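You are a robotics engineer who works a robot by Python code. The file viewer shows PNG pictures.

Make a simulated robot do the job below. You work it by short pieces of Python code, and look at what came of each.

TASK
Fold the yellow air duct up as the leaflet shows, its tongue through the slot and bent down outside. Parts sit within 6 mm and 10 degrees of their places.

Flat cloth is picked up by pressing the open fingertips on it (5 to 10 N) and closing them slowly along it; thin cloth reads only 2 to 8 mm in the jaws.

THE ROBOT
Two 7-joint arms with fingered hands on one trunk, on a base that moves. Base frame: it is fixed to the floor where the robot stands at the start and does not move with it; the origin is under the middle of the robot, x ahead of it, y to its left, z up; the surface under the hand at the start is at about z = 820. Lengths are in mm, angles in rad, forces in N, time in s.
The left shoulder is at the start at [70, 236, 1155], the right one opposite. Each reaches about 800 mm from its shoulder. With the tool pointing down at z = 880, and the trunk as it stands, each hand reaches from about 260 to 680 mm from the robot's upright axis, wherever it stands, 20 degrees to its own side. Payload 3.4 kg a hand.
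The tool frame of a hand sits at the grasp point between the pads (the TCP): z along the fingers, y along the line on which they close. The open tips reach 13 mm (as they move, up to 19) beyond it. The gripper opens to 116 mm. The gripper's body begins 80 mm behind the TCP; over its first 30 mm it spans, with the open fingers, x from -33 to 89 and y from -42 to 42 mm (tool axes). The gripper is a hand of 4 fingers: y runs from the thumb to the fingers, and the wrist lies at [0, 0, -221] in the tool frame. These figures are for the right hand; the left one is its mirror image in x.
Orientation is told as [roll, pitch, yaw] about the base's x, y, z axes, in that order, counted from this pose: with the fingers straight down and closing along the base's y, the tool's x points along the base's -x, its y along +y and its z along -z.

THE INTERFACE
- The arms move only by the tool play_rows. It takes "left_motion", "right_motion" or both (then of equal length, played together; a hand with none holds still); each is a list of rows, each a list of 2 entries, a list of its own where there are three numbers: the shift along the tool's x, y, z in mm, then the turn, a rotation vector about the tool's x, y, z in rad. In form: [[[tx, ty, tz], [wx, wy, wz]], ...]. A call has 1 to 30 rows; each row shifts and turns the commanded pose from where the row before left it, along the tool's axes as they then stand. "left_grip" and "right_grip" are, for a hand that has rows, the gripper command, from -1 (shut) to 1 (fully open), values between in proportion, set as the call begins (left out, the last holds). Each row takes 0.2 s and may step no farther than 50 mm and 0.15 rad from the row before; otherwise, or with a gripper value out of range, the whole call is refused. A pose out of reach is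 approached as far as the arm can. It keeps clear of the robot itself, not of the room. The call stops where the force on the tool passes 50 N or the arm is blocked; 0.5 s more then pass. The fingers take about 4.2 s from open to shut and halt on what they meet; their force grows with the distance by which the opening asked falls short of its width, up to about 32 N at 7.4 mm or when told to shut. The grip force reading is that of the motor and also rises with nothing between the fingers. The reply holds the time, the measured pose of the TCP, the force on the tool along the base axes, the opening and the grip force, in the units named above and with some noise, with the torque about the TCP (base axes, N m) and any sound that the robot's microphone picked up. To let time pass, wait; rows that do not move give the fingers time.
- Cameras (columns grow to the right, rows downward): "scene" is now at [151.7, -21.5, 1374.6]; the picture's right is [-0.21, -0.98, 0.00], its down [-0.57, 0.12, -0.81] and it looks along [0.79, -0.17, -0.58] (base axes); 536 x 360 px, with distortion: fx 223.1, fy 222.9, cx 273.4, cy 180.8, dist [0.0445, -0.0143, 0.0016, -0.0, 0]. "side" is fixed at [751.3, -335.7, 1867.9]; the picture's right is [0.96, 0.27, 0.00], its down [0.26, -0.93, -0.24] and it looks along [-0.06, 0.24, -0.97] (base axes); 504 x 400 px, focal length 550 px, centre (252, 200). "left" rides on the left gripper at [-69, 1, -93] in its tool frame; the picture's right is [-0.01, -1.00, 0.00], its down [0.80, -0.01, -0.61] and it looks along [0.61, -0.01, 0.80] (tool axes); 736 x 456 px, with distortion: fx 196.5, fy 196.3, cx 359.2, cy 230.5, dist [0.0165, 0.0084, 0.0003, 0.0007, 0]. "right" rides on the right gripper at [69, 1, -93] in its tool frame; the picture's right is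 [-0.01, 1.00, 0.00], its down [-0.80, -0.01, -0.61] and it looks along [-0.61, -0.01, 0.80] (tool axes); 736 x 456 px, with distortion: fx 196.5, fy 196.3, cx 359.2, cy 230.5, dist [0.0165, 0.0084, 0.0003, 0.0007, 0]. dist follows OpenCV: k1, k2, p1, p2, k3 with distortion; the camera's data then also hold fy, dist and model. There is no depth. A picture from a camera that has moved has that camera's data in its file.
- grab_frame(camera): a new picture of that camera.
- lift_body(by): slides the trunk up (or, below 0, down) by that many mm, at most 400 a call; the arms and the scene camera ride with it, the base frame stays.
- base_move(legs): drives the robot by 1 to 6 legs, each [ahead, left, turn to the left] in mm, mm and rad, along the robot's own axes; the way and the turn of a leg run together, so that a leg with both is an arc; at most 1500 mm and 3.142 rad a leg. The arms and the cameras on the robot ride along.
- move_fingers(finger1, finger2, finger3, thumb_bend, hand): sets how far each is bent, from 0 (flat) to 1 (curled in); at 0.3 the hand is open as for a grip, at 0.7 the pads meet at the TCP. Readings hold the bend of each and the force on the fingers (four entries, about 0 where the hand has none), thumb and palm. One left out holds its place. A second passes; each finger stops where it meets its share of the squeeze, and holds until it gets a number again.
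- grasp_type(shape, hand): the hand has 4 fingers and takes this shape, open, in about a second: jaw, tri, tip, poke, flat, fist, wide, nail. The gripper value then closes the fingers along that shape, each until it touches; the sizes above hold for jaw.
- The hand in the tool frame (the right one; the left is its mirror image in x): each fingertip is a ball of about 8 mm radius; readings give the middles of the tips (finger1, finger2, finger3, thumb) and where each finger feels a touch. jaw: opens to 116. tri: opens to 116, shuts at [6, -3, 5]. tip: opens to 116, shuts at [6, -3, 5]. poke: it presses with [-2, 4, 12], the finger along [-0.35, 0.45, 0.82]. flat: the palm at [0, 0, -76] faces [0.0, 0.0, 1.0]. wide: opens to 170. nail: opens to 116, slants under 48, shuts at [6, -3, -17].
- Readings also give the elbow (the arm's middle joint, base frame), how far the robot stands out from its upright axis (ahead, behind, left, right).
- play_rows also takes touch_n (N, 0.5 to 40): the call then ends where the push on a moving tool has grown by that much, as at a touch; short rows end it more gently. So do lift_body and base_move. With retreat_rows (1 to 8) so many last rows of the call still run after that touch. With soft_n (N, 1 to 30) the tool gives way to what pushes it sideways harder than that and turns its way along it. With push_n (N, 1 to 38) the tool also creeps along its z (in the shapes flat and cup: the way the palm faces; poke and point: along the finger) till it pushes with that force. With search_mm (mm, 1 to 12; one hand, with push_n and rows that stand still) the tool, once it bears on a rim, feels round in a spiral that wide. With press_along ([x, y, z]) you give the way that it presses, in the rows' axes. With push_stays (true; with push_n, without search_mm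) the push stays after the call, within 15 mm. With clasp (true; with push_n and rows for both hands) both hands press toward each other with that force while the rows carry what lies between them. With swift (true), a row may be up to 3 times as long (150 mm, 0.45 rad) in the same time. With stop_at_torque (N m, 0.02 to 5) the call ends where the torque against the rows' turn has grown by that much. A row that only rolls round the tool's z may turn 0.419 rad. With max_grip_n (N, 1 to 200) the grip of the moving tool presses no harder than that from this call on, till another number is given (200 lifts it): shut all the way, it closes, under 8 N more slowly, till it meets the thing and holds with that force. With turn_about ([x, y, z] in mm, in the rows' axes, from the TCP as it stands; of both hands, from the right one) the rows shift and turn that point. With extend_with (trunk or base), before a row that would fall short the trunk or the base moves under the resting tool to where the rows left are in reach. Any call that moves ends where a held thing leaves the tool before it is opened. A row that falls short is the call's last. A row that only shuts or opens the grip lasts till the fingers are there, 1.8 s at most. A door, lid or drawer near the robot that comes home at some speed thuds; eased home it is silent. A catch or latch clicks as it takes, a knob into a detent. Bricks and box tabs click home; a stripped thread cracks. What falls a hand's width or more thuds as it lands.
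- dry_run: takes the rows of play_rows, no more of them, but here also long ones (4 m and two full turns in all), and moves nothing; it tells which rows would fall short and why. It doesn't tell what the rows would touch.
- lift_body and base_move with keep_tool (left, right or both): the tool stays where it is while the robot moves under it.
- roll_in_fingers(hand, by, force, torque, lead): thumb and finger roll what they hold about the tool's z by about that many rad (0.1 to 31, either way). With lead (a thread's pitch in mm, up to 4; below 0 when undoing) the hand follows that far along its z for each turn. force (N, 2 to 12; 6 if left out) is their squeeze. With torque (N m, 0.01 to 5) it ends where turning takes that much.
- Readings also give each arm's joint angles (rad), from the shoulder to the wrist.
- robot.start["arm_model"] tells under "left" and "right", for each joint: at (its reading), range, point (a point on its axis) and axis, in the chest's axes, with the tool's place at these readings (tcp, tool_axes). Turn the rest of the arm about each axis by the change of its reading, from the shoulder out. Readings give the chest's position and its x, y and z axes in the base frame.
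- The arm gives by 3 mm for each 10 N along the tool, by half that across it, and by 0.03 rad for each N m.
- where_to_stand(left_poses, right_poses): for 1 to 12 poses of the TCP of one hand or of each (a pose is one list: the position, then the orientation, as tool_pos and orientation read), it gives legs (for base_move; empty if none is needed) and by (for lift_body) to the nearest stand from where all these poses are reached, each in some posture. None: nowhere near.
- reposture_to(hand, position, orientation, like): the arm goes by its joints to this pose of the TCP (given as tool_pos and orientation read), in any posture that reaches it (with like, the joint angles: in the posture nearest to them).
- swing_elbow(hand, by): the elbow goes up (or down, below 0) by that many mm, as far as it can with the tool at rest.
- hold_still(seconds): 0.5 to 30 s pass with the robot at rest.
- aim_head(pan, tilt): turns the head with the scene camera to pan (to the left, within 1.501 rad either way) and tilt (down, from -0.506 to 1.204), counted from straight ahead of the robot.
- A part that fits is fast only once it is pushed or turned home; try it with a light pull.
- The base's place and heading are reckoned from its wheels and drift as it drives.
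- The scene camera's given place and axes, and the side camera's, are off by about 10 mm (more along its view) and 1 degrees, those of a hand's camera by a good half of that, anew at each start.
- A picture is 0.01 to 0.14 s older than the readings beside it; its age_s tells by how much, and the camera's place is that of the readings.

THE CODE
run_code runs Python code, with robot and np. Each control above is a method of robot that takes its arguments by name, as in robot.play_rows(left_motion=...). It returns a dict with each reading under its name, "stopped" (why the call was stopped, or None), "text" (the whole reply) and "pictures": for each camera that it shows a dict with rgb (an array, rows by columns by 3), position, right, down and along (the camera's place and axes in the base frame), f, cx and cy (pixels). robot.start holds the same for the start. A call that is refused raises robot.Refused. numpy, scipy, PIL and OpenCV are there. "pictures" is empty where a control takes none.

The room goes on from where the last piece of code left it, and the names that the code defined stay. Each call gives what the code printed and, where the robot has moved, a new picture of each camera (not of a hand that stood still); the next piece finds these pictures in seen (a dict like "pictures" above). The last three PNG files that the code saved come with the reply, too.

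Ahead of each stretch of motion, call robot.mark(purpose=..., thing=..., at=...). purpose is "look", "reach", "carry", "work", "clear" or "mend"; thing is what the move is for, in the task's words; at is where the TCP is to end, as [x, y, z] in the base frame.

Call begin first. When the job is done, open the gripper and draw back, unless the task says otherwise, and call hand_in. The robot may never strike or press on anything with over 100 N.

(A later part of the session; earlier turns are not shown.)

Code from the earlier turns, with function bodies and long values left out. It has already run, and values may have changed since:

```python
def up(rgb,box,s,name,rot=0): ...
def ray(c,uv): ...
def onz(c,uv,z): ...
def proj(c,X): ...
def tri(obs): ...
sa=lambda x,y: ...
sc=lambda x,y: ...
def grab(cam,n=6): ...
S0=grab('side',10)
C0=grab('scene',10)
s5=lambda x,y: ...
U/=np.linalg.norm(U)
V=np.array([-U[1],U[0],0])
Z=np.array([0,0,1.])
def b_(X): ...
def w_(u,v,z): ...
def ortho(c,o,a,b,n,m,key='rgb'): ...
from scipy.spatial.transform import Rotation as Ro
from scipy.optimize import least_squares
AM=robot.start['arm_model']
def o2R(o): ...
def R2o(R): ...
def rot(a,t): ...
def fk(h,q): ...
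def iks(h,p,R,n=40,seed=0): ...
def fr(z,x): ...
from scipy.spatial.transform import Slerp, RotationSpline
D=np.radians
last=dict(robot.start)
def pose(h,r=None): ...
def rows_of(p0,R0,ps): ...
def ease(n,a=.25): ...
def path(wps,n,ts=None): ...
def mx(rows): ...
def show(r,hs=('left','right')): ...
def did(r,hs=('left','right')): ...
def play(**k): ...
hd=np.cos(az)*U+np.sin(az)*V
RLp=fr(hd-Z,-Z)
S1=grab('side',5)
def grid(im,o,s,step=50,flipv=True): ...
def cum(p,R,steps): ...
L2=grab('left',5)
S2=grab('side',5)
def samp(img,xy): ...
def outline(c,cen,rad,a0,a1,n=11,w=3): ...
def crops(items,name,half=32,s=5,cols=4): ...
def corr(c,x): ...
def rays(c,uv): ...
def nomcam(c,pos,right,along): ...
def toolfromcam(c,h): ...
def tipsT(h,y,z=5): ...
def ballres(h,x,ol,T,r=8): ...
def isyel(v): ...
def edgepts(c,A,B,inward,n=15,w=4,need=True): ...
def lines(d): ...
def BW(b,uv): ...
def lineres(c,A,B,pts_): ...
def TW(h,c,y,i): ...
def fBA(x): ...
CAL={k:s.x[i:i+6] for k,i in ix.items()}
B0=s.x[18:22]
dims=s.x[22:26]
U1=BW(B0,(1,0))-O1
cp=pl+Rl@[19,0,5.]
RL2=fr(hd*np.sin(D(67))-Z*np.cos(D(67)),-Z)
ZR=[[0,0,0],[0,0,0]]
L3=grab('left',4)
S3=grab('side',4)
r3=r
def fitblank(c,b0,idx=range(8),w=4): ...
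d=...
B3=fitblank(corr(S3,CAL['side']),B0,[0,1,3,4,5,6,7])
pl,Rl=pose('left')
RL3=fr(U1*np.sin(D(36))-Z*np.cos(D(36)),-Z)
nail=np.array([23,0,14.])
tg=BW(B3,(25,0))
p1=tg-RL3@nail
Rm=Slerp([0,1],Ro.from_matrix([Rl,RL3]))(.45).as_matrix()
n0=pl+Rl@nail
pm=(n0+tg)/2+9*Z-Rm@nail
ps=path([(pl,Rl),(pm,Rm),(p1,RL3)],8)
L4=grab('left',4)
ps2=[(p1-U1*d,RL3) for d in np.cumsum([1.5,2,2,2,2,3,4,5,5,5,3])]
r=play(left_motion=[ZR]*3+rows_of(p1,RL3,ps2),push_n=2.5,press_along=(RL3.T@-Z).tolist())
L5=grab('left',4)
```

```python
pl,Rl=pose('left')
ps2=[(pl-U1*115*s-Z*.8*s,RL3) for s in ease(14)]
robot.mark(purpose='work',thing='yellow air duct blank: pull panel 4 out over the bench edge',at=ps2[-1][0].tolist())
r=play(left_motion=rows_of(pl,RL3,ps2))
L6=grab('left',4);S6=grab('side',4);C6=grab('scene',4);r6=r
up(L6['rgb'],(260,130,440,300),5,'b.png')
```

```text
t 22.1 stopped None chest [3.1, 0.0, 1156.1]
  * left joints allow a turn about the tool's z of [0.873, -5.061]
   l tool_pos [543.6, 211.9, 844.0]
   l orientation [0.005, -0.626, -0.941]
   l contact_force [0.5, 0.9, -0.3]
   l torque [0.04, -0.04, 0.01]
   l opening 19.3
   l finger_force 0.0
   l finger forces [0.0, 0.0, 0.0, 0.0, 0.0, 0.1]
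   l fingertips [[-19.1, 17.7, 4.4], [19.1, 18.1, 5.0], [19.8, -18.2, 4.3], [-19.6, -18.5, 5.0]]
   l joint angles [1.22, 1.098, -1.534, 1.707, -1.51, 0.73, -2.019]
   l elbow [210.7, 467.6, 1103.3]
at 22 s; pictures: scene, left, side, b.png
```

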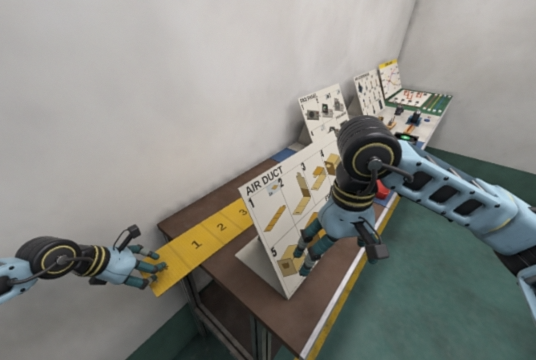

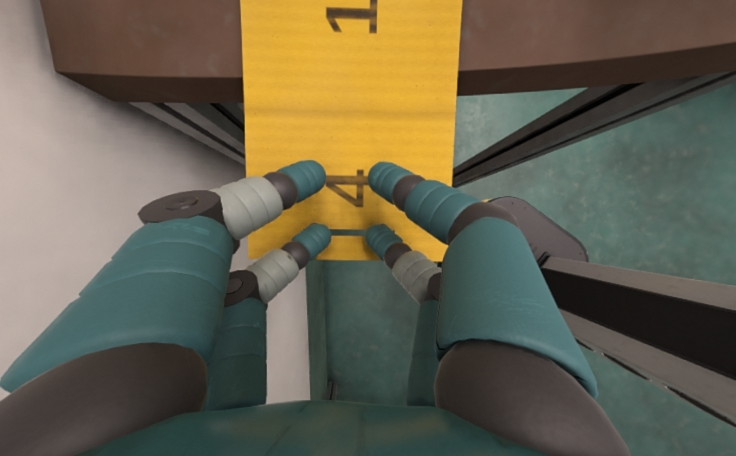

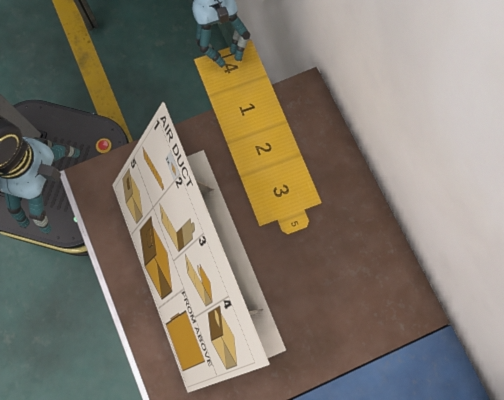

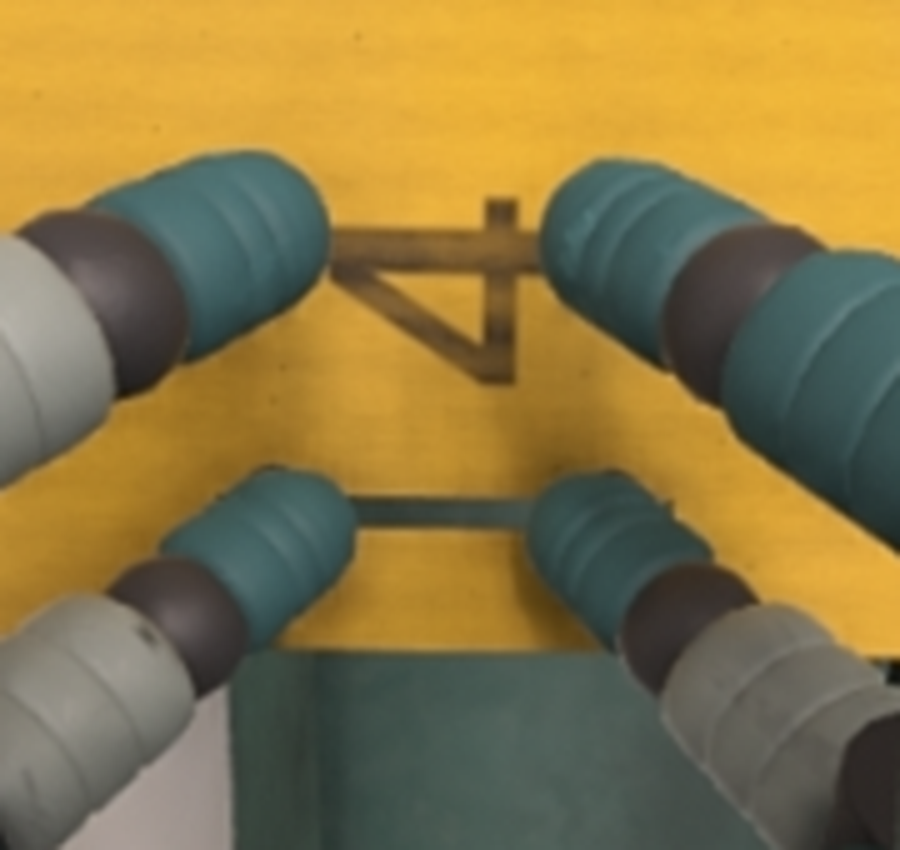

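```python
Sc=corr(S6,CAL['side'])
B6=fitblank(Sc,[-157,4,821.5,0],[0,1,3,4,5,6,7]);B6=fitblank(Sc,B6,[0,1,3,4,5,6,7]);print(B6.tolist(),fitblank(corr(L6,CAL['left']),B6,[0,1,2]).tolist())
TC1=onz(Sc,(60,172),820);TC2=onz(Sc,sa(795,25),820);print('table corners',TC1,TC2,b_(TC1),b_(TC2))
Cc=corr(C0,CAL['scene']);LT1=tri([(Sc,sa(256,146)),(Cc,sc(345,484))]);LT2=tri([(Sc,sa(629,1063)),(Cc,sc(680,278))]);print(LT1,LT2);LT1=LT1[0];LT2=LT2[0]
LB1=onz(Sc,sa(78,438),820);LB2=onz(Sc,sa(343,1164),820);LF1=onz(Sc,sa(398,316),820);LF2=onz(Sc,sa(687,1016),820)
TV=(TC2-TC1)/np.linalg.norm(TC2-TC1);TU=np.array([TV[1],-TV[0],0])
from scipy.spatial import cKDTree
g=np.linspace(0,1,45);cloud=[(1-b)*((1-a)*P1+a*P2)+b*((1-a)*LT1+a*LT2) for P1,P2 in ((LB1,LB2),(LF1,LF2)) for a in g for b in g];KD=cKDTree(cloud)
def dtab(X):
    X=np.atleast_2d(X);a=(X-TC1)@TU;b=(X-TC1)@TV
    return np.sqrt(np.minimum(a,0)**2+np.minimum(b,0)**2+np.maximum(X[:,2]-820,0)**2)
def dwall(X): return 10-(np.atleast_2d(X)-TC2)@TV
def spheres(h,q,ch,op=40,Rc=np.eye(3)):
    p,R,pt,ax=fk(h,q);s=-1 if h=='left' else 1;S_=[]
    for t in np.linspace(0,1,8): S_.append((pt[3]*(1-t)+pt[5]*t,68 if t==0 else 52 if t==1 else 42))
    for l,r_ in [((0,0,-165),36),((0,0,-105),48),((70*s,0,-95),24)]+[((x,y*(op/2+8),5),10) for x in(-19,19) for y in(-1,1)]+[((x,y*(42+op*.2),-38),15) for x in(-19,19) for y in(-1,1)]: S_.append((p+R@np.array(l,float),r_))
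    return np.array([a for a,b in S_])@Rc.T+ch,np.array([b for a,b in S_])
def sim(h,q,ps,ch,op=40,pr=1,Rc=np.eye(3)):
    q=np.array(q,float);rg=np.array(AM[h]['range']);Q=[]
    for k,(p,R) in enumerate(ps):
        p=Rc.T@(p-ch);R=Rc.T@R
        for it in range(60):
            a,B,pt,ax=fk(h,q);e=np.r_[(p-a)/300,Ro.from_matrix(R@B.T).as_rotvec()]
            if np.linalg.norm(e)<5e-4:break
            J=np.vstack([np.cross(ax,a-pt).T/300,ax.T]);w=np.ones(7)
            for _ in range(2):
                dq=w*(J.T@np.linalg.solve((J*w)@J.T+1e-4*np.eye(6),e));room=np.where(dq>0,rg[:,1]-q,q-rg[:,0]);w=np.clip(room/.3,1e-4,1)
            q=np.clip(q+dq*min(1,.1/abs(dq).max()),rg[:,0],rg[:,1])
        X,r_=spheres(h,q,ch,op,Rc);Q.append(q.copy())
        if pr and (k%pr==0 or k==len(ps)-1): print(k,q,'err %.3f'%np.linalg.norm(e),'elb',X[0].round(),'tab %d leaf %d wall %d'%((dtab(X)-r_).min(),(KD.query(X)[0]-r_).min(),(dwall(X)-r_).min()))
    return Q
U6=BW(B6,(1,0))-BW(B6,(0,0));V6=np.cross(Z,U6)
RRg=fr(V6,-U6);PRg=BW(B6,(56.3,-55));PRg[2]=821
ch=np.array(last['chest position']);pr_,Rr0=pose('right')
wp=[(pr_,Rr0),(np.array([375,-10,965.]),fr([.15,.72,-.68],[-1,.15,0])),(np.array([430,105,860.]),fr([.62,.75,-.2],[-.75,.62,0])),(PRg-50*V6,RRg)]
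psR=path(wp,20);print(mx(rows_of(pr_,Rr0,psR)))
QR=sim('right',last['right_joint angles'],psR+[(PRg,RRg)],ch,60)
print(robot.dry_run(right_motion=rows_of(pr_,Rr0,psR+[(PRg,RRg)]))['text'])
```

```text
[-157.46451204165862, 3.1791542446973717, 821.5, -0.0019523251075513318] [-155.0708485053152, 2.1608940425430068, 821.5, 0.013737067401933997]
table corners [ 286.65 -114.94  820.  ] [731.74 244.53 820.  ] [ -17.79 -397.91  820.  ] [-43.33 173.64 820.  ]
(array([ 521.23,  -18.37, 1085.08]), array([1.8, 1.8])) (array([ 781.38, -353.04, 1088.91]), array([1.72, 1.72]))
(np.float64(30.646575789960295), np.float64(0.12989096392407676))
0 [ 1.24  0.88 -0.92  2.19 -1.51  2.    2.83] err 0.000 elb [ 257. -432. 1112.] tab 185 leaf 109 wall 494
1 [ 1.23  0.88 -0.91  2.19 -1.5   1.97  2.84] err 0.000 elb [ 257. -432. 1109.] tab 183 leaf 105 wall 489
2 [ 1.21  0.87 -0.9   2.2  -1.5   1.91  2.86] err 0.000 elb [ 256. -431. 1105.] tab 178 leaf 97 wall 482
3 [ 1.17  0.87 -0.88  2.22 -1.51  1.82  2.88] err 0.000 elb [ 254. -431. 1098.] tab 170 leaf 88 wall 472
4 [ 1.11  0.88 -0.86  2.24 -1.53  1.7   2.89] err 0.000 elb [ 250. -432. 1088.] tab 160 leaf 79 wall 460
5 [ 1.03  0.88 -0.85  2.26 -1.57  1.56  2.89] err 0.000 elb [ 243. -433. 1074.] tab 147 leaf 75 wall 447
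6 [ 0.94  0.88 -0.84  2.29 -1.62  1.42  2.89] err 0.000 elb [ 235. -434. 1060.] tab 133 leaf 60 wall 433
7 [ 0.85  0.88 -0.85  2.31 -1.69  1.26  2.9 ] err 0.000 elb [ 225. -433. 1045.] tab 119 leaf 52 wall 419
8 [ 0.75  0.87 -0.87  2.32 -1.8   1.11  2.93] err 0.000 elb [ 215. -431. 1028.] tab 106 leaf 54 wall 405
9 [ 0.64  0.84 -0.88  2.33 -1.95  0.97  2.97] err 0.000 elb [ 203. -424. 1007.] tab 91 leaf 51 wall 390
10 [ 0.46  0.74 -0.85  2.3  -2.15  0.89  3.  ] err 0.000 elb [ 183. -405.  972.] tab 75 leaf 58 wall 373
11 [ 0.29  0.62 -0.82  2.25 -2.34  0.79  3.  ] err 0.000 elb [ 157. -378.  938.] tab 53 leaf 58 wall 355
12 [ 0.16  0.5  -0.82  2.16 -2.53  0.67  3.  ] err 0.000 elb [ 130. -348.  913.] tab 37 leaf 60 wall 337
13 [ 0.06  0.37 -0.81  2.05 -2.69  0.52  3.  ] err 0.000 elb [ 105. -316.  896.] tab 32 leaf 69 wall 320
14 [-0.05  0.23 -0.77  1.92 -2.81  0.36  2.95] err 0.000 elb [  79. -279.  885.] tab 37 leaf 83 wall 306
15 [-0.11  0.1  -0.72  1.78 -2.85  0.2   2.85] err 0.000 elb [  62. -244.  882.] tab 25 leaf 85 wall 293
16 [-0.12  0.01 -0.7   1.66 -2.85  0.07  2.78] err 0.000 elb [  60. -220.  882.] tab 22 leaf 88 wall 282
17 [-0.11 -0.05 -0.68  1.56 -2.85 -0.04  2.75] err 0.000 elb [  63. -205.  883.] tab 24 leaf 92 wall 274
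18 [-0.1  -0.08 -0.68  1.49 -2.85 -0.11  2.73] err 0.000 elb [  67. -197.  884.] tab 27 leaf 95 wall 268
19 [-0.09 -0.09 -0.67  1.47 -2.85 -0.13  2.73] err 0.000 elb [  68. -194.  885.] tab 27 leaf 96 wall 266
20 [ 0.07 -0.19 -0.66  1.24 -2.84 -0.16  2.74] err 0.000 elb [ 112. -166.  894.] tab 24 leaf 98 wall 216
every row is in reach
right fingertips at the last pose, as now bent (base frame): [[507.0, 175.0, 888.0], [530.0, 144.0, 888.0], [530.0, 145.0, 756.0], [507.0, 175.0, 756.0]]
at 22 s; pictures: scene, side
```

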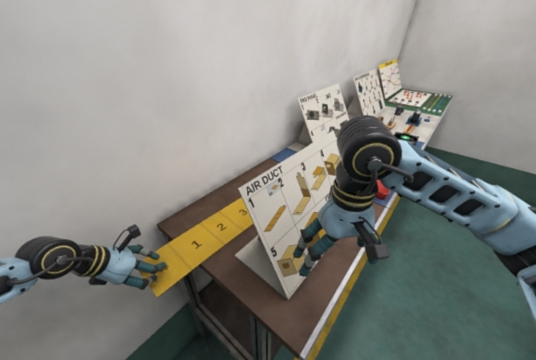

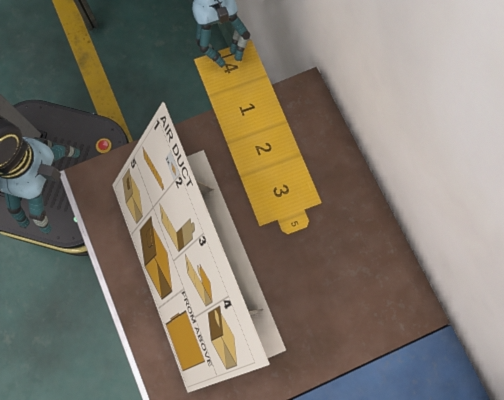

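```python
def lst(h,p,R,ch,n=40,op=40):
    prev=None
    for q,e in sorted(iks(h,np.array(p)-ch,R,n),key=lambda a:(a[0][5]>0,-a[0][2])):
        if q[2]>1 or q[1]>1.9: continue
        if prev is not None and abs(q-prev).max()<.25: continue
        prev=q;X,r_=spheres(h,q,ch,op);print(q,(e+ch).round(),'tab %d leaf %d wall %d'%((dtab(X)-r_).min(),(KD.query(X)[0]-r_).min(),(dwall(X)-r_).min()))
print('pre');lst('right',PRg-50*V6,RRg,ch)
print('grasp');lst('right',PRg,RRg,ch)
chH=np.array([3,0,1420.])
print('fold0');lst('right',[330,-55,1210],fr([0,1,0],[-1,0,0]),chH)
print('fold1');lst('right',[365,-55,1240],fr([0,1,0],[0,0,1]),chH)
```

```text
pre
[ 0.12  0.11 -0.98  1.47 -1.76 -0.34  1.95] [ 120. -242.  886.] tab 20 leaf 96 wall 266
[ 0.38  0.23 -1.3   1.47 -1.44 -0.59  1.93] [ 178. -271.  906.] tab 7 leaf 95 wall 266
[-0.17 -0.2  -0.55  1.47 -0.73  0.16  0.47] [  50. -167.  891.] tab 27 leaf 96 wall 266
[-0.12 -0.13 -0.63  1.47 -0.11  0.12 -0.06] [  61. -185.  886.] tab 27 leaf 96 wall 266
[-0.04 -0.02 -0.76  1.47  0.83  0.17 -0.86] [  81. -210.  883.] tab 27 leaf 96 wall 266
[ 0.06  0.07 -0.89  1.47  1.25  0.27 -1.14] [ 105. -232.  884.] tab 25 leaf 96 wall 266
[ 0.53  0.25 -1.5   1.47  1.84  0.73 -1.17] [ 210. -277.  923.] tab 4 leaf 90 wall 266
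grasp
[-0.05 -0.4  -0.39  1.24  2.11 -0.25 -2.52] [  84. -119.  908.] tab 24 leaf 98 wall 216
[ 0.16 -0.1  -0.81  1.24 -2.2  -0.23  2.26] [ 132. -187.  893.] tab 24 leaf 98 wall 216
[ 0.24 -0.04 -0.94  1.24 -1.9  -0.31  2.1 ] [ 150. -203.  896.] tab 19 leaf 94 wall 216
[ 0.45  0.07 -1.27  1.24 -1.5  -0.53  2.03] [ 199. -229.  914.] tab 8 leaf 80 wall 216
[ 0.03 -0.26 -0.58  1.24 -0.23  0.16  0.03] [ 101. -151.  897.] tab 24 leaf 98 wall 216
[ 0.23 -0.04 -0.93  1.24  1.21  0.3  -1.04] [ 148. -201.  895.] tab 20 leaf 95 wall 216
[ 0.35  0.03 -1.11  1.24  1.49  0.43 -1.11] [ 176. -219.  903.] tab 11 leaf 86 wall 216
[ 0.58  0.1  -1.45  1.24  1.79  0.65 -1.09] [ 224. -235.  929.] tab 9 leaf 74 wall 216
fold0
[-0.16 -0.33  0.3   2.1   1.43 -1.99 -1.28] [  55. -157. 1157.] tab 324 leaf 185 wall 482
[-0.18  0.76 -0.27  2.1   2.19 -1.03 -1.5 ] [  60. -418. 1215.] tab 325 leaf 185 wall 482
[ 0.23  1.16 -0.84  2.1   2.74 -0.76 -1.92] [ 119. -477. 1299.] tab 325 leaf 185 wall 482
[ 1.38  1.2  -2.12  2.1  -2.86 -0.74 -2.48] [ 186. -482. 1383.] tab 325 leaf 185 wall 482
[ 1.67  1.1  -2.46  2.1  -2.63 -0.8  -2.67] [ 212. -471. 1413.] tab 325 leaf 185 wall 482
[ 0.12  1.11 -0.71  2.1  -0.5   0.79  1.3 ] [ 109. -472. 1286.] tab 325 leaf 185 wall 482
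[ 0.38  1.2  -1.01  2.1  -0.29  0.74  1.13] [ 129. -482. 1313.] tab 324 leaf 185 wall 482
[ 0.85  1.25 -1.52  2.1  -0.02  0.72  0.91] [ 156. -486. 1346.] tab 325 leaf 185 wall 482
[ 1.14  1.24 -1.85  2.1   0.13  0.72  0.78] [ 171. -485. 1365.] tab 325 leaf 185 wall 482
fold1
[-0.09  0.37 -0.05  2.05  1.88 -1.36  0.35] [  76. -332. 1163.] tab 369 leaf 172 wall 448
[ 0.04  0.85 -0.39  2.05  2.3  -0.96  0.11] [ 104. -434. 1233.] tab 369 leaf 172 wall 448
[ 1.47  1.17 -2.08  2.05 -2.86 -0.76 -0.78] [ 197. -478. 1394.] tab 369 leaf 172 wall 448
[-0.07 -0.05  0.16  2.06 -1.54  1.73 -2.73] [  79. -227. 1146.] tab 334 leaf 173 wall 448
[-0.06  0.61 -0.2   2.05 -1.07  1.15 -2.88] [  86. -388. 1192.] tab 369 leaf 172 wall 448
[ 0.3   1.08 -0.74  2.05 -0.5   0.81  3.  ] [ 133. -468. 1288.] tab 369 leaf 172 wall 448
[ 1.4   1.19 -1.99  2.05  0.23  0.75  2.41] [ 192. -480. 1387.] tab 369 leaf 172 wall 448
at 22 s; pictures: none, as the robot has not moved
```

```python
ch2=ch+65*Z
RRg=rot(Z,D(-6))@fr(V6,-U6);zR=RRg[:,2]
print('pre');lst('right',PRg-45*zR,RRg,ch2,30)
print('grasp');lst('right',PRg,RRg,ch2,30)
print('L grasp');lst('left',[563,56,1210],fr([0,-1,0],[-1,0,0]),chH,30)
print('L wait');lst('left',[480,260,1130],fr([.6,-.8,0],[-.8,-.6,0]),ch2,30)
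print('L end');lst('left',[351,56,1286],fr([0,-1,0],[1,0,0]),chH,30)
```

```text
pre
[ 0.13 -0.06 -0.97  1.09 -2.16 -0.54  2.32] [ 122. -197.  954.] tab 42 leaf 120 wall 259
[ 0.33  0.04 -1.32  1.09 -1.71 -0.73  2.2 ] [ 167. -218.  965.] tab 42 leaf 120 wall 259
[-0.04 -0.21 -0.64  1.09  0.29  0.41 -0.46] [  84. -161.  957.] tab 42 leaf 120 wall 259
[ 0.04 -0.13 -0.79  1.09  0.64  0.46 -0.66] [ 100. -179.  954.] tab 42 leaf 120 wall 259
[ 0.17 -0.03 -1.04  1.09  1.09  0.58 -0.86] [ 131. -203.  955.] tab 42 leaf 120 wall 259
[ 0.42  0.05 -1.45  1.09  1.58  0.8  -0.95] [ 184. -222.  972.] tab 42 leaf 118 wall 259
grasp
[ 0.22 -0.24 -0.82  0.82 -2.46 -0.52  2.54] [ 148. -152.  971.] tab 35 leaf 113 wall 214
[ 0.42 -0.12 -1.28  0.82 -1.8  -0.69  2.35] [ 188. -175.  981.] tab 35 leaf 110 wall 214
[ 0.11 -0.37 -0.48  0.83  0.02  0.46 -0.29] [ 124. -124.  976.] tab 35 leaf 113 wall 214
[ 0.18 -0.28 -0.71  0.82  0.48  0.49 -0.52] [ 139. -143.  972.] tab 35 leaf 113 wall 214
[ 0.32 -0.17 -1.05  0.83  1.04  0.6  -0.73] [ 167. -166.  974.] tab 35 leaf 113 wall 214
[ 0.54 -0.1  -1.51  0.83  1.61  0.8  -0.81] [ 209. -179.  991.] tab 35 leaf 104 wall 214
L grasp
[ 0.73  0.36 -0.54  0.97  2.19 -1.38  1.54] [ 263.  320. 1243.] tab 325 leaf 111 wall 68
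[ 0.93  0.53 -1.07  0.97  2.68 -1.23  1.36] [ 277.  354. 1283.] tab 324 leaf 111 wall 68
[ 1.32  0.56 -1.89  0.97 -2.85 -1.21  1.04] [ 306.  360. 1351.] tab 325 leaf 111 wall 68
[ 1.44  0.51 -2.16  0.97 -2.61 -1.25  0.94] [ 315.  350. 1373.] tab 324 leaf 111 wall 68
[ 0.67  0.22 -0.24  0.97 -1.26  1.5  -1.54] [ 259.  289. 1228.] tab 324 leaf 111 wall 68
[ 0.74  0.38 -0.57  0.97 -0.92  1.36 -1.61] [ 264.  323. 1246.] tab 324 leaf 111 wall 68
[ 0.83  0.47 -0.84  0.97 -0.67  1.28 -1.69] [ 270.  342. 1265.] tab 324 leaf 111 wall 68
[ 1.13  0.58 -1.5   0.97 -0.07  1.19 -1.94] [ 291.  363. 1318.] tab 324 leaf 111 wall 68
L wait
[-0.59  1.25  0.46  2.03  2.86 -0.63  1.54] [  49.  499. 1144.] tab 316 leaf 258 wall 98
[-0.44  1.11  0.39  2.03  2.61 -0.68  1.74] [  47.  487. 1110.] tab 316 leaf 258 wall 98
[-0.26  0.86  0.38  2.03  2.23 -0.85  2.  ] [  53.  451. 1050.] tab 316 leaf 258 wall 98
[ 0.    1.87 -0.49  2.03 -2.37 -0.77  0.71] [  95.  502. 1289.] tab 316 leaf 258 wall 98
[ 1.2   1.69 -1.53  2.03 -2.81 -0.64  1.04] [  67.  511. 1224.] tab 316 leaf 258 wall 98
[ 0.52 -0.24  0.9   2.03 -1.94  2.01 -0.98] [221. 194. 996.] tab 263 leaf 258 wall 98
[ 0.04  0.35  0.51  2.03 -1.4   1.32 -0.91] [104. 344. 971.] tab 316 leaf 258 wall 98
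[-0.27  0.88  0.38  2.03 -0.89  0.83 -1.15] [  52.  454. 1054.] tab 316 leaf 258 wall 98
[-0.03  1.89 -0.47  2.03  0.8   0.79 -2.45] [  97.  500. 1293.] tab 316 leaf 258 wall 98
[ 0.71  1.71 -1.07  2.03  0.45  0.66 -2.19] [  72.  511. 1239.] tab 316 leaf 258 wall 98
L end
[-0.05 -0.07  0.17  2.2   1.61 -1.75 -0.99] [  86.  222. 1146.] tab 415 leaf 226 wall 233
[-0.06  0.64 -0.13  2.2   2.06 -1.12 -1.16] [  85.  396. 1197.] tab 415 leaf 226 wall 233
[ 1.71  1.26 -2.2   2.2  -2.86 -0.71 -2.25] [ 176.  490. 1418.] tab 415 leaf 226 wall 219
[ 2.    1.15 -2.54  2.2  -2.63 -0.76 -2.45] [ 194.  479. 1452.] tab 415 leaf 226 wall 212
[ 0.23  1.15 -0.59  2.2  -0.52  0.77  1.56] [ 123.  479. 1302.] tab 415 leaf 226 wall 233
[ 0.88  1.31 -1.31  2.2  -0.11  0.69  1.22] [ 150.  493. 1363.] tab 415 leaf 226 wall 233
at 22 s; pictures: none, as the robot has not moved
```

```python
robot.mark(purpose='clear',thing='yellow air duct blank',at=(pose('left')[0]+45*Z).tolist())
r=did(robot.lift_body(by=45))
ch=np.array(last['chest position'])
def jpath(h,q0,q1,ch,op=40,n=11):
    for s in np.linspace(0,1,n):
        q=np.array(q0)*(1-s)+np.array(q1)*s;X,r_=spheres(h,q,ch,op);p,R,_,_=fk(h,q)
        print((p+ch).round(),R[:,2],'low %d tab %d leaf %d wall %d'%((X[:,2]-r_).min(),(dtab(X)-r_).min(),(KD.query(X)[0]-r_).min(),(dwall(X)-r_).min()))
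PLw=np.array([510,270,1090.]);RLw=fr([.45,-.89,0],[-.89,-.45,0])
qLw=sim('left',[0,.9,0,1.8,2.3,-.9,1.7],[(PLw,RLw)],ch)[-1]
jpath('left',last['left_joint angles'],qLw,ch,20)
qRp=sim('right',[.3,.05,-1.2,1.2,-1.8,-.65,2.2],[(PRg-55*zR+25*Z-15*U6,RRg)],ch)[-1]
jpath('right',last['right_joint angles'],qRp,ch,116)
```

```text
t 23.2 stopped None chest [2.4, -0.4, 1201.2]
   l tool_pos [545.0, 211.7, 888.0]
   l orientation [0.005, -0.626, -0.941]
   l contact_force [-0.3, -0.2, 0.5]
   l torque [0.0, -0.01, -0.02]
   l opening 19.3
   l finger_force 0.1
   l finger forces [0.1, 0.1, 0.0, 0.0, 0.0, 0.0]
   l fingertips [[-19.1, 17.7, 4.4], [19.1, 18.1, 5.0], [19.8, -18.2, 4.3], [-19.6, -18.5, 5.0]]
   l joint angles [1.23, 1.094, -1.553, 1.705, -1.504, 0.723, -2.021]
   l elbow [215.6, 466.3, 1150.0]
   r tool_pos [369.3, -182.2, 1065.6]
   r orientation [0.0, 0.002, 0.0]
   r contact_force [0.1, 0.6, 0.4]
   r torque [-0.01, 0.03, -0.02]
   r opening 115.9
   r finger_force 0.1
   r finger forces [0.0, 0.1, 0.0, 0.0, 0.1, 0.0]
   r fingertips [[18.3, 65.3, 5.7], [-18.5, 65.7, 4.8], [-18.8, -66.0, 4.4], [19.3, -66.7, 4.2]]
   r joint angles [1.248, 0.894, -0.92, 2.203, -1.501, 2.005, 2.829]
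   r elbow [253.0, -433.4, 1158.3]
0 [ 0.06  0.96  0.07  1.69  2.43 -1.06  1.79] err 0.000 elb [ 108.  461. 1048.] tab 274 leaf 263 wall 54
[541. 211. 890.] [ 0.35 -0.47 -0.81] low 864 tab 97 leaf 176 wall 116
[560. 153. 952.] [ 0.42 -0.72 -0.55] low 917 tab 107 leaf 132 wall 120
[ 591.  140. 1019.] [ 0.56 -0.78 -0.27] low 969 tab 158 leaf 133 wall 85
[ 628.  167. 1068.] [ 0.72 -0.69 -0.06] low 1004 tab 193 leaf 166 wall 75
[ 657.  217. 1084.] [ 0.86 -0.51 -0.01] low 990 tab 202 leaf 210 wall 39
[ 670.  266. 1068.] [ 0.93 -0.36 -0.09] low 1002 tab 213 leaf 245 wall 9
[ 663.  296. 1034.] [ 0.92 -0.3  -0.25] low 984 tab 197 leaf 250 wall 0
[ 638.  301. 1005.] [ 0.84 -0.38 -0.38] low 963 tab 181 leaf 273 wall 3
[ 601.  286. 1000.] [ 0.72 -0.56 -0.41] low 968 tab 188 leaf 266 wall 30
[ 557.  269. 1030.] [ 0.59 -0.76 -0.27] low 978 tab 215 leaf 251 wall 48
[ 510.  270. 1090.] [ 0.45 -0.89 -0.  ] low 980 tab 280 leaf 264 wall 54
0 [ 0.17  0.06 -1.13  1.35 -1.69 -0.59  1.93] err 0.000 elb [ 128. -226.  933.] tab 61 leaf 136 wall 268
[ 366. -183. 1067.] [ 0.  0. -1.] low 1052 tab 232 leaf 123 wall 492
[ 380. -110. 1037.] [-0.05  0.27 -0.96] low 1003 tab 183 leaf 89 wall 443
[ 393.  -41. 1016.] [-0.09  0.51 -0.86] low 966 tab 146 leaf 45 wall 393
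[ 407.   21. 1001.] [-0.08  0.7  -0.7 ] low 940 tab 120 leaf 22 wall 348
[424.  72. 989.] [-0.02  0.85 -0.53] low 919 tab 102 leaf 25 wall 309
[442. 112. 975.] [ 0.08  0.93 -0.35] low 901 tab 95 leaf 26 wall 276
[459. 140. 958.] [ 0.23  0.95 -0.2 ] low 882 tab 77 leaf 16 wall 252
[473. 155. 936.] [ 0.4   0.91 -0.09] low 858 tab 62 leaf 21 wall 239
[479. 160. 908.] [ 0.57  0.82 -0.02] low 828 tab 45 leaf 51 wall 238
[476. 155. 877.] [0.73 0.68 0.01] low 796 tab 42 leaf 93 wall 249
[459. 142. 846.] [0.86 0.5  0.  ] low 765 tab 61 leaf 137 wall 268
at 23 s; pictures: scene, right, left, side
```

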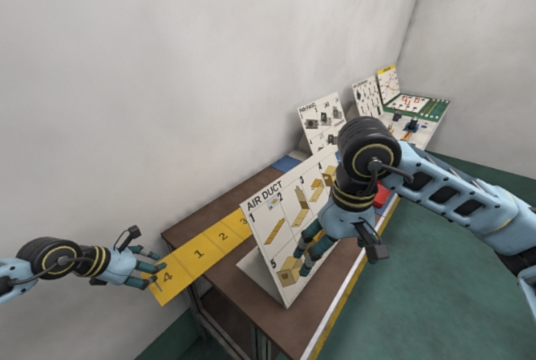

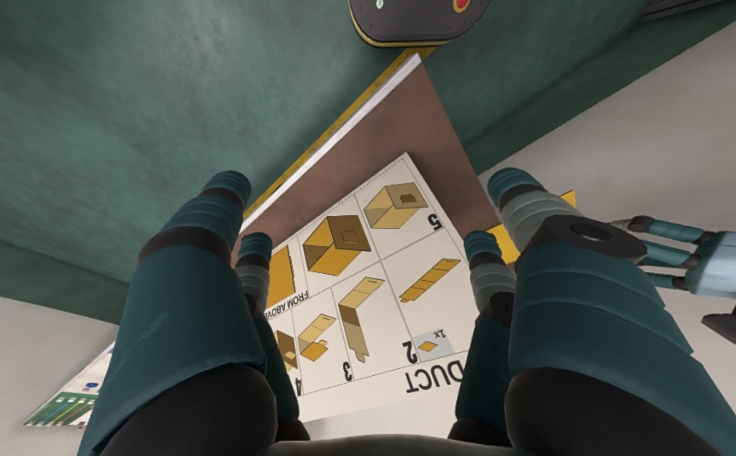

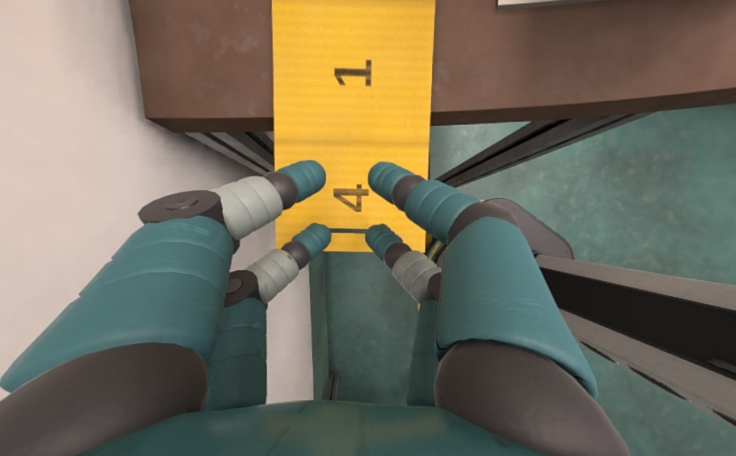

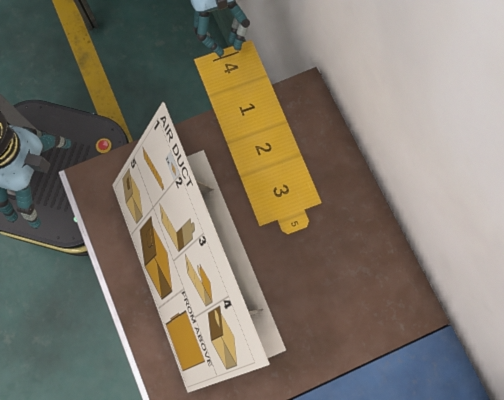

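```python
R7=grab('right',4);L7=grab('left',4);S7=grab('side',4);C7=grab('scene',4)
PLw=np.array([455,185,1090.]);RLw=fr([.5,-.86,.1],[-.86,-.5,0])
qLw=sim('left',[0,1,0,2,2.5,-.5,1.6],[(PLw,RLw)],ch)[-1]
jpath('left',last['left_joint angles'],qLw,ch,20)
pr_,Rr0=pose('right')
wp=[(pr_,Rr0),(np.array([385,10,940.]),fr([.25,.42,-.87],[-.9,.45,0])),(np.array([432,105,860.]),fr([.7,.55,-.45],[-.6,.8,0])),(PRg-50*zR,RRg)]
psR=path(wp,20);print(mx(rows_of(pr_,Rr0,psR)))
QR=sim('right',last['right_joint angles'],psR+[(PRg,RRg)],ch,70)
print(robot.dry_run(right_motion=rows_of(pr_,Rr0,psR+[(PRg,RRg)]))['text'])
```

```text
0 [-0.3   0.99  0.12  2.11  2.58 -0.66  1.62] err 0.000 elb [  53.  466. 1051.] tab 252 leaf 192 wall 155
[541. 211. 890.] [ 0.35 -0.47 -0.81] low 864 tab 97 leaf 176 wall 116
[532. 137. 939.] [ 0.34 -0.75 -0.57] low 904 tab 98 leaf 117 wall 136
[539. 104. 998.] [ 0.42 -0.86 -0.28] low 949 tab 140 leaf 88 wall 135
[ 558.  108. 1046.] [ 0.55 -0.84 -0.06] low 978 tab 173 leaf 94 wall 147
[ 580.  134. 1068.] [ 0.69 -0.72  0.04] low 969 tab 177 leaf 128 wall 139
[ 592.  166. 1063.] [ 0.79 -0.61  0.02] low 989 tab 191 leaf 156 wall 118
[ 588.  188. 1042.] [ 0.83 -0.56 -0.07] low 982 tab 181 leaf 177 wall 125
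[ 567.  195. 1022.] [ 0.79 -0.59 -0.17] low 970 tab 176 leaf 174 wall 116
[ 534.  189. 1019.] [ 0.71 -0.68 -0.19] low 982 tab 185 leaf 174 wall 140
[ 495.  182. 1042.] [ 0.6  -0.79 -0.1 ] low 981 tab 208 leaf 173 wall 153
[ 455.  185. 1090.] [ 0.5  -0.86  0.1 ] low 983 tab 255 leaf 193 wall 155
(np.float64(41.827431130242125), np.float64(0.130408416251415))
0 [ 1.24  0.88 -0.93  2.19 -1.52  1.99  2.84] err 0.000 elb [ 256. -432. 1156.] tab 227 leaf 128 wall 492
1 [ 1.22  0.86 -0.94  2.2  -1.54  1.95  2.88] err 0.000 elb [ 259. -429. 1151.] tab 218 leaf 117 wall 484
2 [ 1.19  0.83 -0.96  2.21 -1.59  1.89  2.95] err 0.000 elb [ 263. -422. 1143.] tab 202 leaf 99 wall 470
3 [ 0.92  0.65 -0.76  2.22 -1.8   2.01  3.  ] err 0.001 elb [ 265. -385. 1080.] tab 181 leaf 80 wall 452
4 [ 0.74  0.5  -0.69  2.23 -2.02  2.01  3.  ] err 0.022 elb [ 253. -352. 1033.] tab 153 leaf 64 wall 430
5 [ 0.56  0.34 -0.65  2.23 -2.28  2.01  3.  ] err 0.004 elb [ 230. -310.  991.] tab 129 leaf 62 wall 409
6 [ 0.43  0.25 -0.65  2.22 -2.47  1.91  3.  ] err 0.000 elb [ 203. -287.  967.] tab 106 leaf 54 wall 390
7 [ 0.31  0.19 -0.67  2.22 -2.63  1.79  3.  ] err 0.000 elb [ 173. -271.  949.] tab 84 leaf 63 wall 372
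8 [ 0.18  0.14 -0.68  2.2  -2.78  1.63  3.  ] err 0.000 elb [ 142. -256.  937.] tab 67 leaf 68 wall 356
9 [ 0.09  0.11 -0.68  2.16 -2.86  1.45  3.  ] err 0.028 elb [ 116. -249.  931.] tab 54 leaf 75 wall 341
10 [ 0.02  0.11 -0.67  2.11 -2.86  1.24  3.  ] err 0.085 elb [  98. -249.  928.] tab 46 leaf 71 wall 327
11 [-0.04  0.1  -0.66  2.03 -2.86  1.02  3.  ] err 0.130 elb [  82. -247.  927.] tab 39 leaf 70 wall 313
12 [-0.45 -0.4  -0.39  1.94 -2.86  0.77  2.29] err 0.113 elb [ -13. -119.  967.] tab 37 leaf 85 wall 310
13 [-0.45 -0.4  -0.42  1.84 -2.86  0.55  2.28] err 0.053 elb [ -14. -119.  967.] tab 44 leaf 99 wall 299
14 [-0.41 -0.4  -0.44  1.71 -2.82  0.34  2.25] err 0.000 elb [  -5. -119.  964.] tab 50 leaf 114 wall 283
15 [-0.3  -0.28 -0.52  1.56 -2.66  0.1   2.27] err 0.000 elb [  18. -148.  946.] tab 49 leaf 122 wall 276
16 [-0.19 -0.19 -0.61  1.43 -2.58 -0.11  2.33] err 0.000 elb [  44. -168.  936.] tab 45 leaf 123 wall 270
17 [-0.1  -0.15 -0.68  1.32 -2.56 -0.25  2.39] err 0.000 elb [  64. -177.  933.] tab 44 leaf 122 wall 267
18 [-0.06 -0.14 -0.72  1.25 -2.55 -0.34  2.44] err 0.000 elb [  76. -179.  933.] tab 43 leaf 121 wall 265
19 [-0.04 -0.14 -0.73  1.22 -2.56 -0.37  2.45] err 0.000 elb [  80. -179.  933.] tab 43 leaf 121 wall 264
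20 [ 0.15 -0.24 -0.73  0.96 -2.54 -0.42  2.5 ] err 0.000 elb [ 130. -152.  947.] tab 35 leaf 113 wall 214
right hand would fall short: row 7, 8, 9, 10, 11, 12, 13, 14, 15, 16, 17, 18, 19, 21 (row 7: joint 3, 7 at its end (1 is at the shoulder); short by 29.0 mm and 0.105 rad; another posture of the arm reaches the last pose; with extend_with the robot looks for a place from which the rows are in reach)
right fingertips at the last pose, as now bent (base frame): [[509.0, 176.0, 888.0], [528.0, 144.0, 888.0], [529.0, 144.0, 756.0], [509.0, 176.0, 756.0]]
at 23 s; pictures: scene, side
```

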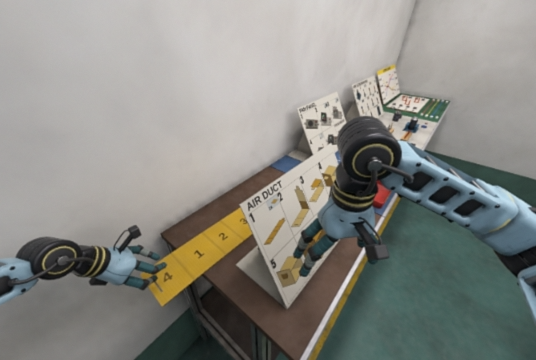

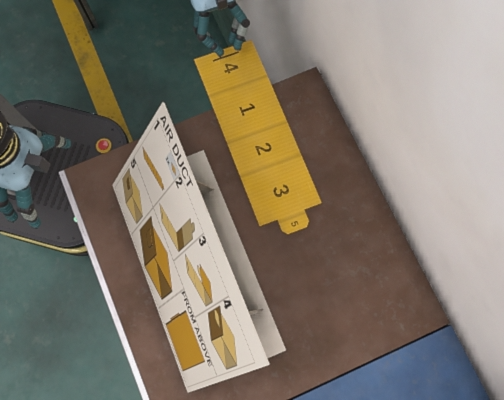

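```python
robot.mark(purpose='clear',thing='yellow air duct blank (turning the left hand ready for panel 3)',at=PLw.tolist())
r=did(robot.reposture_to(hand='left',position=PLw.tolist(),orientation=R2o(RLw).tolist(),like=qLw.tolist()),['left'])
ch=np.array(last['chest position'])
def dblank(X):
    a=(X-BW(B6,(0,0)))@U6;b=(X-BW(B6,(0,0)))@V6
    return np.sqrt(np.minimum(a,0)**2+np.maximum(abs(b)-66,0)**2+(X[:,2]-821)**2)
q0=np.array(last['right_joint angles']);q1=sim('right',[.3,.05,-1.2,1.2,-1.8,-.65,2.2],[(PRg-50*zR,RRg)],ch)[-1]
def qs(x,s): return q0*(1-s)+q1*s+x[:7]*np.sin(np.pi*s)+x[7:]*np.sin(2*np.pi*s)
def fo(x):
    res=[x*np.r_[np.ones(7),2*np.ones(7)]*30]
    for s in np.linspace(.07,.93,14):
        q=qs(x,s);X,r_=spheres('right',q,ch,max(45,116-120*s))
        res.append([max(0,50-(dtab(X)-r_).min()),max(0,70-(KD.query(X)[0]-r_).min()),max(0,28-(dblank(X)-r_).min()),300*max(0,q[6]-2.83),300*max(0,q[5]-1.98),300*max(0,q[3]-2.4)])
    return np.concatenate(res)
xo=least_squares(fo,np.zeros(14),max_nfev=25).x;print(xo)
pr_,Rr0=pose('right');off=pr_-fk('right',q0)[0]-ch
psR=[(fk('right',qs(xo,s))[0]+ch+off*(1-s),Ro.from_matrix(fk('right',qs(xo,s))[1]).as_matrix()) for s in ease(20)];psR[-1]=(PRg-50*zR,RRg)
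print(mx(rows_of(pr_,Rr0,psR)))
for s,(p,R) in list(zip(ease(20),psR))[::2]:
    X,r_=spheres('right',qs(xo,s),ch,45);print(p.round(),R[:,2],(dblank(X)-r_).min().round())
QR=sim('right',q0,psR+[(PRg,RRg)],ch,70,2)
print(robot.dry_run(right_motion=rows_of(pr_,Rr0,psR+[(PRg,RRg)]))['text'])
```

```text
t 25.9 stopped None chest [1.8, 1.2, 1201.5]
   l tool_pos [454.9, 185.7, 1088.8]
   l orientation [-1.669, 0.002, 0.523]
   l contact_force [0.1, -0.9, 0.2]
   l torque [0.0, -0.04, -0.01]
   l opening 19.5
   l finger_force 0.0
   l finger forces [0.1, 0.0, 0.0, 0.0, 0.0, 0.1]
   l fingertips [[-19.1, 17.7, 4.4], [18.5, 16.3, 5.0], [19.8, -18.2, 4.3], [-19.6, -18.5, 5.0]]
   l joint angles [-0.379, 1.332, 0.038, 2.117, 0.082, 0.583, -2.049]
   l elbow [74.0, 501.5, 1131.5]
0 [ 0.24  0.06 -1.18  1.22 -1.76 -0.63  2.1 ] err 0.000 elb [ 144. -225.  938.] tab 43 leaf 121 wall 264
[-0.12 -0.12 -0.12  0.11  0.01  0.01  0.    0.05  0.01  0.03  0.01 -0.01 -0.01 -0.  ]
(np.float64(55.82380764609568), np.float64(0.18233844828888326))
[ 369. -177. 1063.] [-0.    0.02 -1.  ] 353.0
[ 371. -131. 1044.] [-0.04  0.16 -0.99] 322.0
[ 365.  -40. 1014.] [-0.12  0.42 -0.9 ] 274.0
[346.  63. 987.] [-0.21  0.69 -0.69] 214.0
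[330. 145. 961.] [-0.2   0.88 -0.44] 169.0
[330. 201. 929.] [-0.05  0.97 -0.23] 141.0
[356. 225. 891.] [ 0.22  0.97 -0.12] 106.0
[407. 208. 853.] [ 0.54  0.84 -0.07] 45.0
[452. 165. 831.] [ 0.77  0.64 -0.03] 28.0
[471. 136. 822.] [ 0.85  0.52 -0.  ] 33.0
0 [ 1.24  0.89 -0.92  2.19 -1.51  1.99  2.81] err 0.000 elb [ 255. -432. 1156.] tab 227 leaf 128 wall 492
2 [ 1.17  0.82 -0.93  2.16 -1.53  1.86  2.77] err 0.000 elb [ 263. -418. 1138.] tab 201 leaf 100 wall 466
4 [ 1.03  0.68 -0.95  2.09 -1.57  1.6   2.69] err 0.000 elb [ 271. -389. 1099.] tab 160 leaf 70 wall 423
6 [ 0.83  0.52 -0.99  2.   -1.62  1.28  2.6 ] err 0.000 elb [ 263. -350. 1045.] tab 139 leaf 84 wall 380
8 [ 0.61  0.37 -1.03  1.89 -1.67  0.97  2.5 ] err 0.000 elb [ 233. -311.  995.] tab 142 leaf 68 wall 342
10 [ 0.4   0.24 -1.06  1.75 -1.72  0.66  2.38] err 0.000 elb [ 189. -277.  958.] tab 109 leaf 79 wall 309
12 [ 0.23  0.14 -1.05  1.59 -1.74  0.34  2.23] err 0.000 elb [ 146. -247.  938.] tab 75 leaf 107 wall 279
14 [-0.   -0.05 -0.83  1.43 -1.41  0.17  1.54] err 0.000 elb [  87. -200.  930.] tab 65 leaf 124 wall 260
16 [-0.22 -0.39 -0.4   1.3  -1.13  0.34  0.7 ] err 0.000 elb [  40. -121.  953.] tab 58 leaf 125 wall 260
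18 [-0.21 -0.4  -0.36  1.23 -0.66  0.36  0.18] err 0.000 elb [  44. -119.  954.] tab 45 leaf 124 wall 263
20 [ 0.04 -0.4  -0.41  0.97 -0.18  0.38 -0.18] err 0.000 elb [ 105. -117.  956.] tab 35 leaf 113 wall 214
every row is in reach
right fingertips at the last pose, as now bent (base frame): [[509.0, 177.0, 888.0], [529.0, 144.0, 888.0], [529.0, 144.0, 756.0], [510.0, 177.0, 756.0]]
at 26 s; pictures: scene, left, side
```

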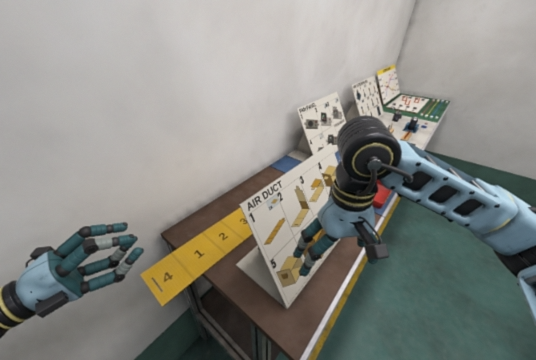

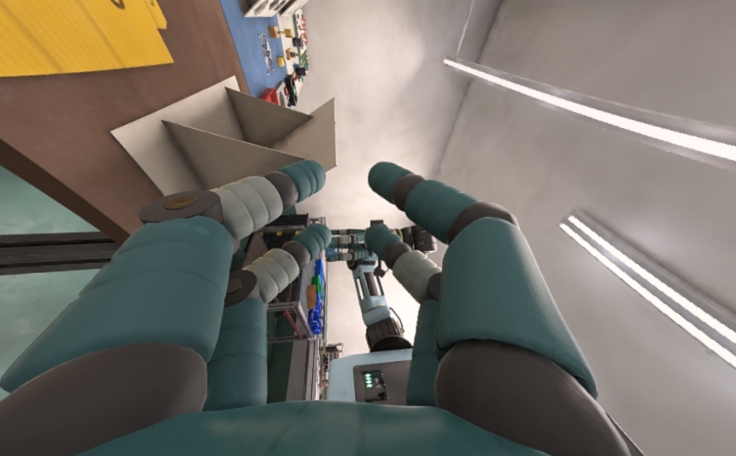

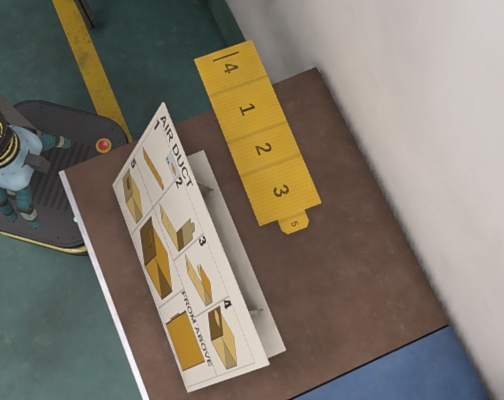

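```python
wp=[(pr_,Rr0),(np.array([368,0,975.]),fr([0,.55,-.83],[-1,0.02,0])),(np.array([408,115,880.]),fr([.42,.85,-.32],[-.9,.42,0])),(PRg-50*zR,RRg)]
psR=path(wp,19);print(mx(rows_of(pr_,Rr0,psR)))
QR=sim('right',q0,psR+[(PRg,RRg)],ch,70,2)
XL,rL=spheres('left',last['left_joint angles'],ch,20)
print([(int((dblank(X)-r_).min()),int((np.linalg.norm(X[:,None]-XL,axis=2)-r_[:,None]-rL).min())) for q in QR for X,r_ in [spheres('right',q,ch,50)]])
print(robot.dry_run(right_motion=rows_of(pr_,Rr0,psR+[(PRg,RRg)]))['text'])
lst('right',PRg-50*zR,RRg,ch,30)
```

```text
(np.float64(46.57771166445159), np.float64(0.1511332901567647))
0 [ 1.24  0.88 -0.93  2.19 -1.51  1.99  2.82] err 0.000 elb [ 255. -432. 1156.] tab 227 leaf 128 wall 492
2 [ 1.18  0.83 -0.94  2.19 -1.55  1.87  2.86] err 0.000 elb [ 262. -420. 1140.] tab 203 leaf 101 wall 468
4 [ 1.04  0.73 -0.98  2.18 -1.67  1.61  2.88] err 0.000 elb [ 266. -400. 1105.] tab 156 leaf 74 wall 427
6 [ 0.84  0.69 -1.02  2.16 -1.83  1.27  2.85] err 0.000 elb [ 247. -389. 1061.] tab 107 leaf 58 wall 389
8 [ 0.62  0.63 -1.05  2.09 -2.03  0.9   2.84] err 0.000 elb [ 217. -377. 1019.] tab 77 leaf 64 wall 351
10 [ 0.39  0.52 -1.05  1.96 -2.32  0.56  2.88] err 0.000 elb [ 177. -349.  976.] tab 52 leaf 73 wall 319
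12 [ 0.1   0.32 -0.91  1.8  -2.65  0.28  2.91] err 0.000 elb [ 114. -299.  938.] tab 51 leaf 81 wall 301
14 [-0.09  0.03 -0.74  1.55 -2.81  0.    2.75] err 0.000 elb [  64. -223.  927.] tab 36 leaf 100 wall 284
16 [-0.11 -0.14 -0.66  1.32 -2.82 -0.24  2.65] err 0.000 elb [  63. -178.  933.] tab 42 leaf 117 wall 269
18 [-0.09 -0.19 -0.64  1.23 -2.82 -0.34  2.63] err 0.000 elb [  69. -165.  936.] tab 43 leaf 121 wall 264
19 [ 0.1  -0.29 -0.62  0.97 -2.8  -0.39  2.65] err 0.000 elb [ 119. -140.  949.] tab 35 leaf 113 wall 214
[(350, 276), (338, 261), (320, 237), (296, 207), (267, 173), (241, 146), (217, 130), (190, 119), (161, 113), (134, 114), (110, 112), (91, 115), (76, 122), (62, 130), (50, 138), (43, 145), (38, 150), (36, 154), (35, 155), (22, 154)]
every row is in reach
right fingertips at the last pose, as now bent (base frame): [[509.0, 177.0, 888.0], [529.0, 144.0, 888.0], [529.0, 144.0, 756.0], [510.0, 177.0, 756.0]]
[ 0.48  0.12 -1.53  1.22 -1.4  -0.86  2.1 ] [ 197. -238.  959.] tab 35 leaf 114 wall 264
[-0.18 -0.35 -0.42  1.23 -0.41  0.34 -0.01] [  48. -129.  948.] tab 43 leaf 121 wall 264
[-0.1  -0.21 -0.61  1.23  0.24  0.33 -0.46] [  66. -162.  937.] tab 43 leaf 121 wall 264
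[ 0.11 -0.   -0.99  1.23  1.13  0.51 -0.97] [ 116. -210.  932.] tab 43 leaf 121 wall 264
[ 0.44  0.11 -1.47  1.23  1.69  0.82 -1.05] [ 189. -237.  954.] tab 35 leaf 116 wall 264
at 26 s; pictures: scene, side
```

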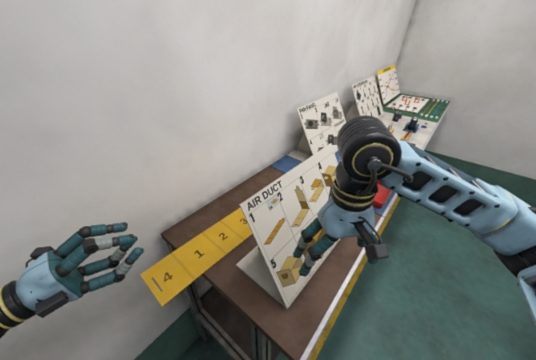

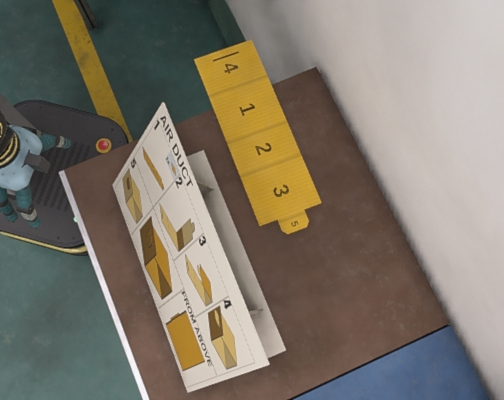

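```python
wp[-1]=(PRg-42*zR,RRg)
psR=path(wp,22);print(mx(rows_of(pr_,Rr0,psR)))
robot.mark(purpose='reach',thing='yellow air duct, panel 4',at=PRg.tolist())
r=play(right_motion=rows_of(pr_,Rr0,psR),right_grip=-0.45)
R8=grab('right',5);S8=grab('side',4);C8=grab('scene',4);r8=r
print(psR[-1][0],toolfromcam(R8,'right'))
up(R8['rgb'],(200,0,560,420),3,'a.png')
```

```text
(np.float64(41.22750227554094), np.float64(0.13034308915104253))
t 31.4 stopped None chest [1.0, 3.4, 1201.8]
  * right joints allow a turn about the tool's z of [0.873, -0.175]
   r tool_pos [478.2, 138.3, 822.2]
   r orientation [1.574, 0.002, -1.045]
   r contact_force [-0.3, -1.0, 0.8]
   r torque [0.0, 0.01, -0.01]
   r opening 31.3
   r finger_force 0.0
   r finger forces [0.0, 0.1, 0.1, 0.0, 0.0, 0.1]
   r fingertips [[18.4, 23.8, 5.0], [-19.0, 25.0, 5.4], [-19.5, -23.6, 5.6], [18.6, -24.1, 4.5]]
   r joint angles [0.007, -0.12, -0.784, 1.201, -2.419, -0.398, 2.377]
   r elbow [93.5, -181.9, 933.3]
[479.47 136.27 821.  ] (array([478.65, 137.36, 821.72]), array([[-0.5 , -0.  ,  0.86],
       [ 0.86, -0.  ,  0.5 ],
       [-0.  ,  1.  ,  0.  ]]))
at 31 s; pictures: scene, right, side, a.png
```

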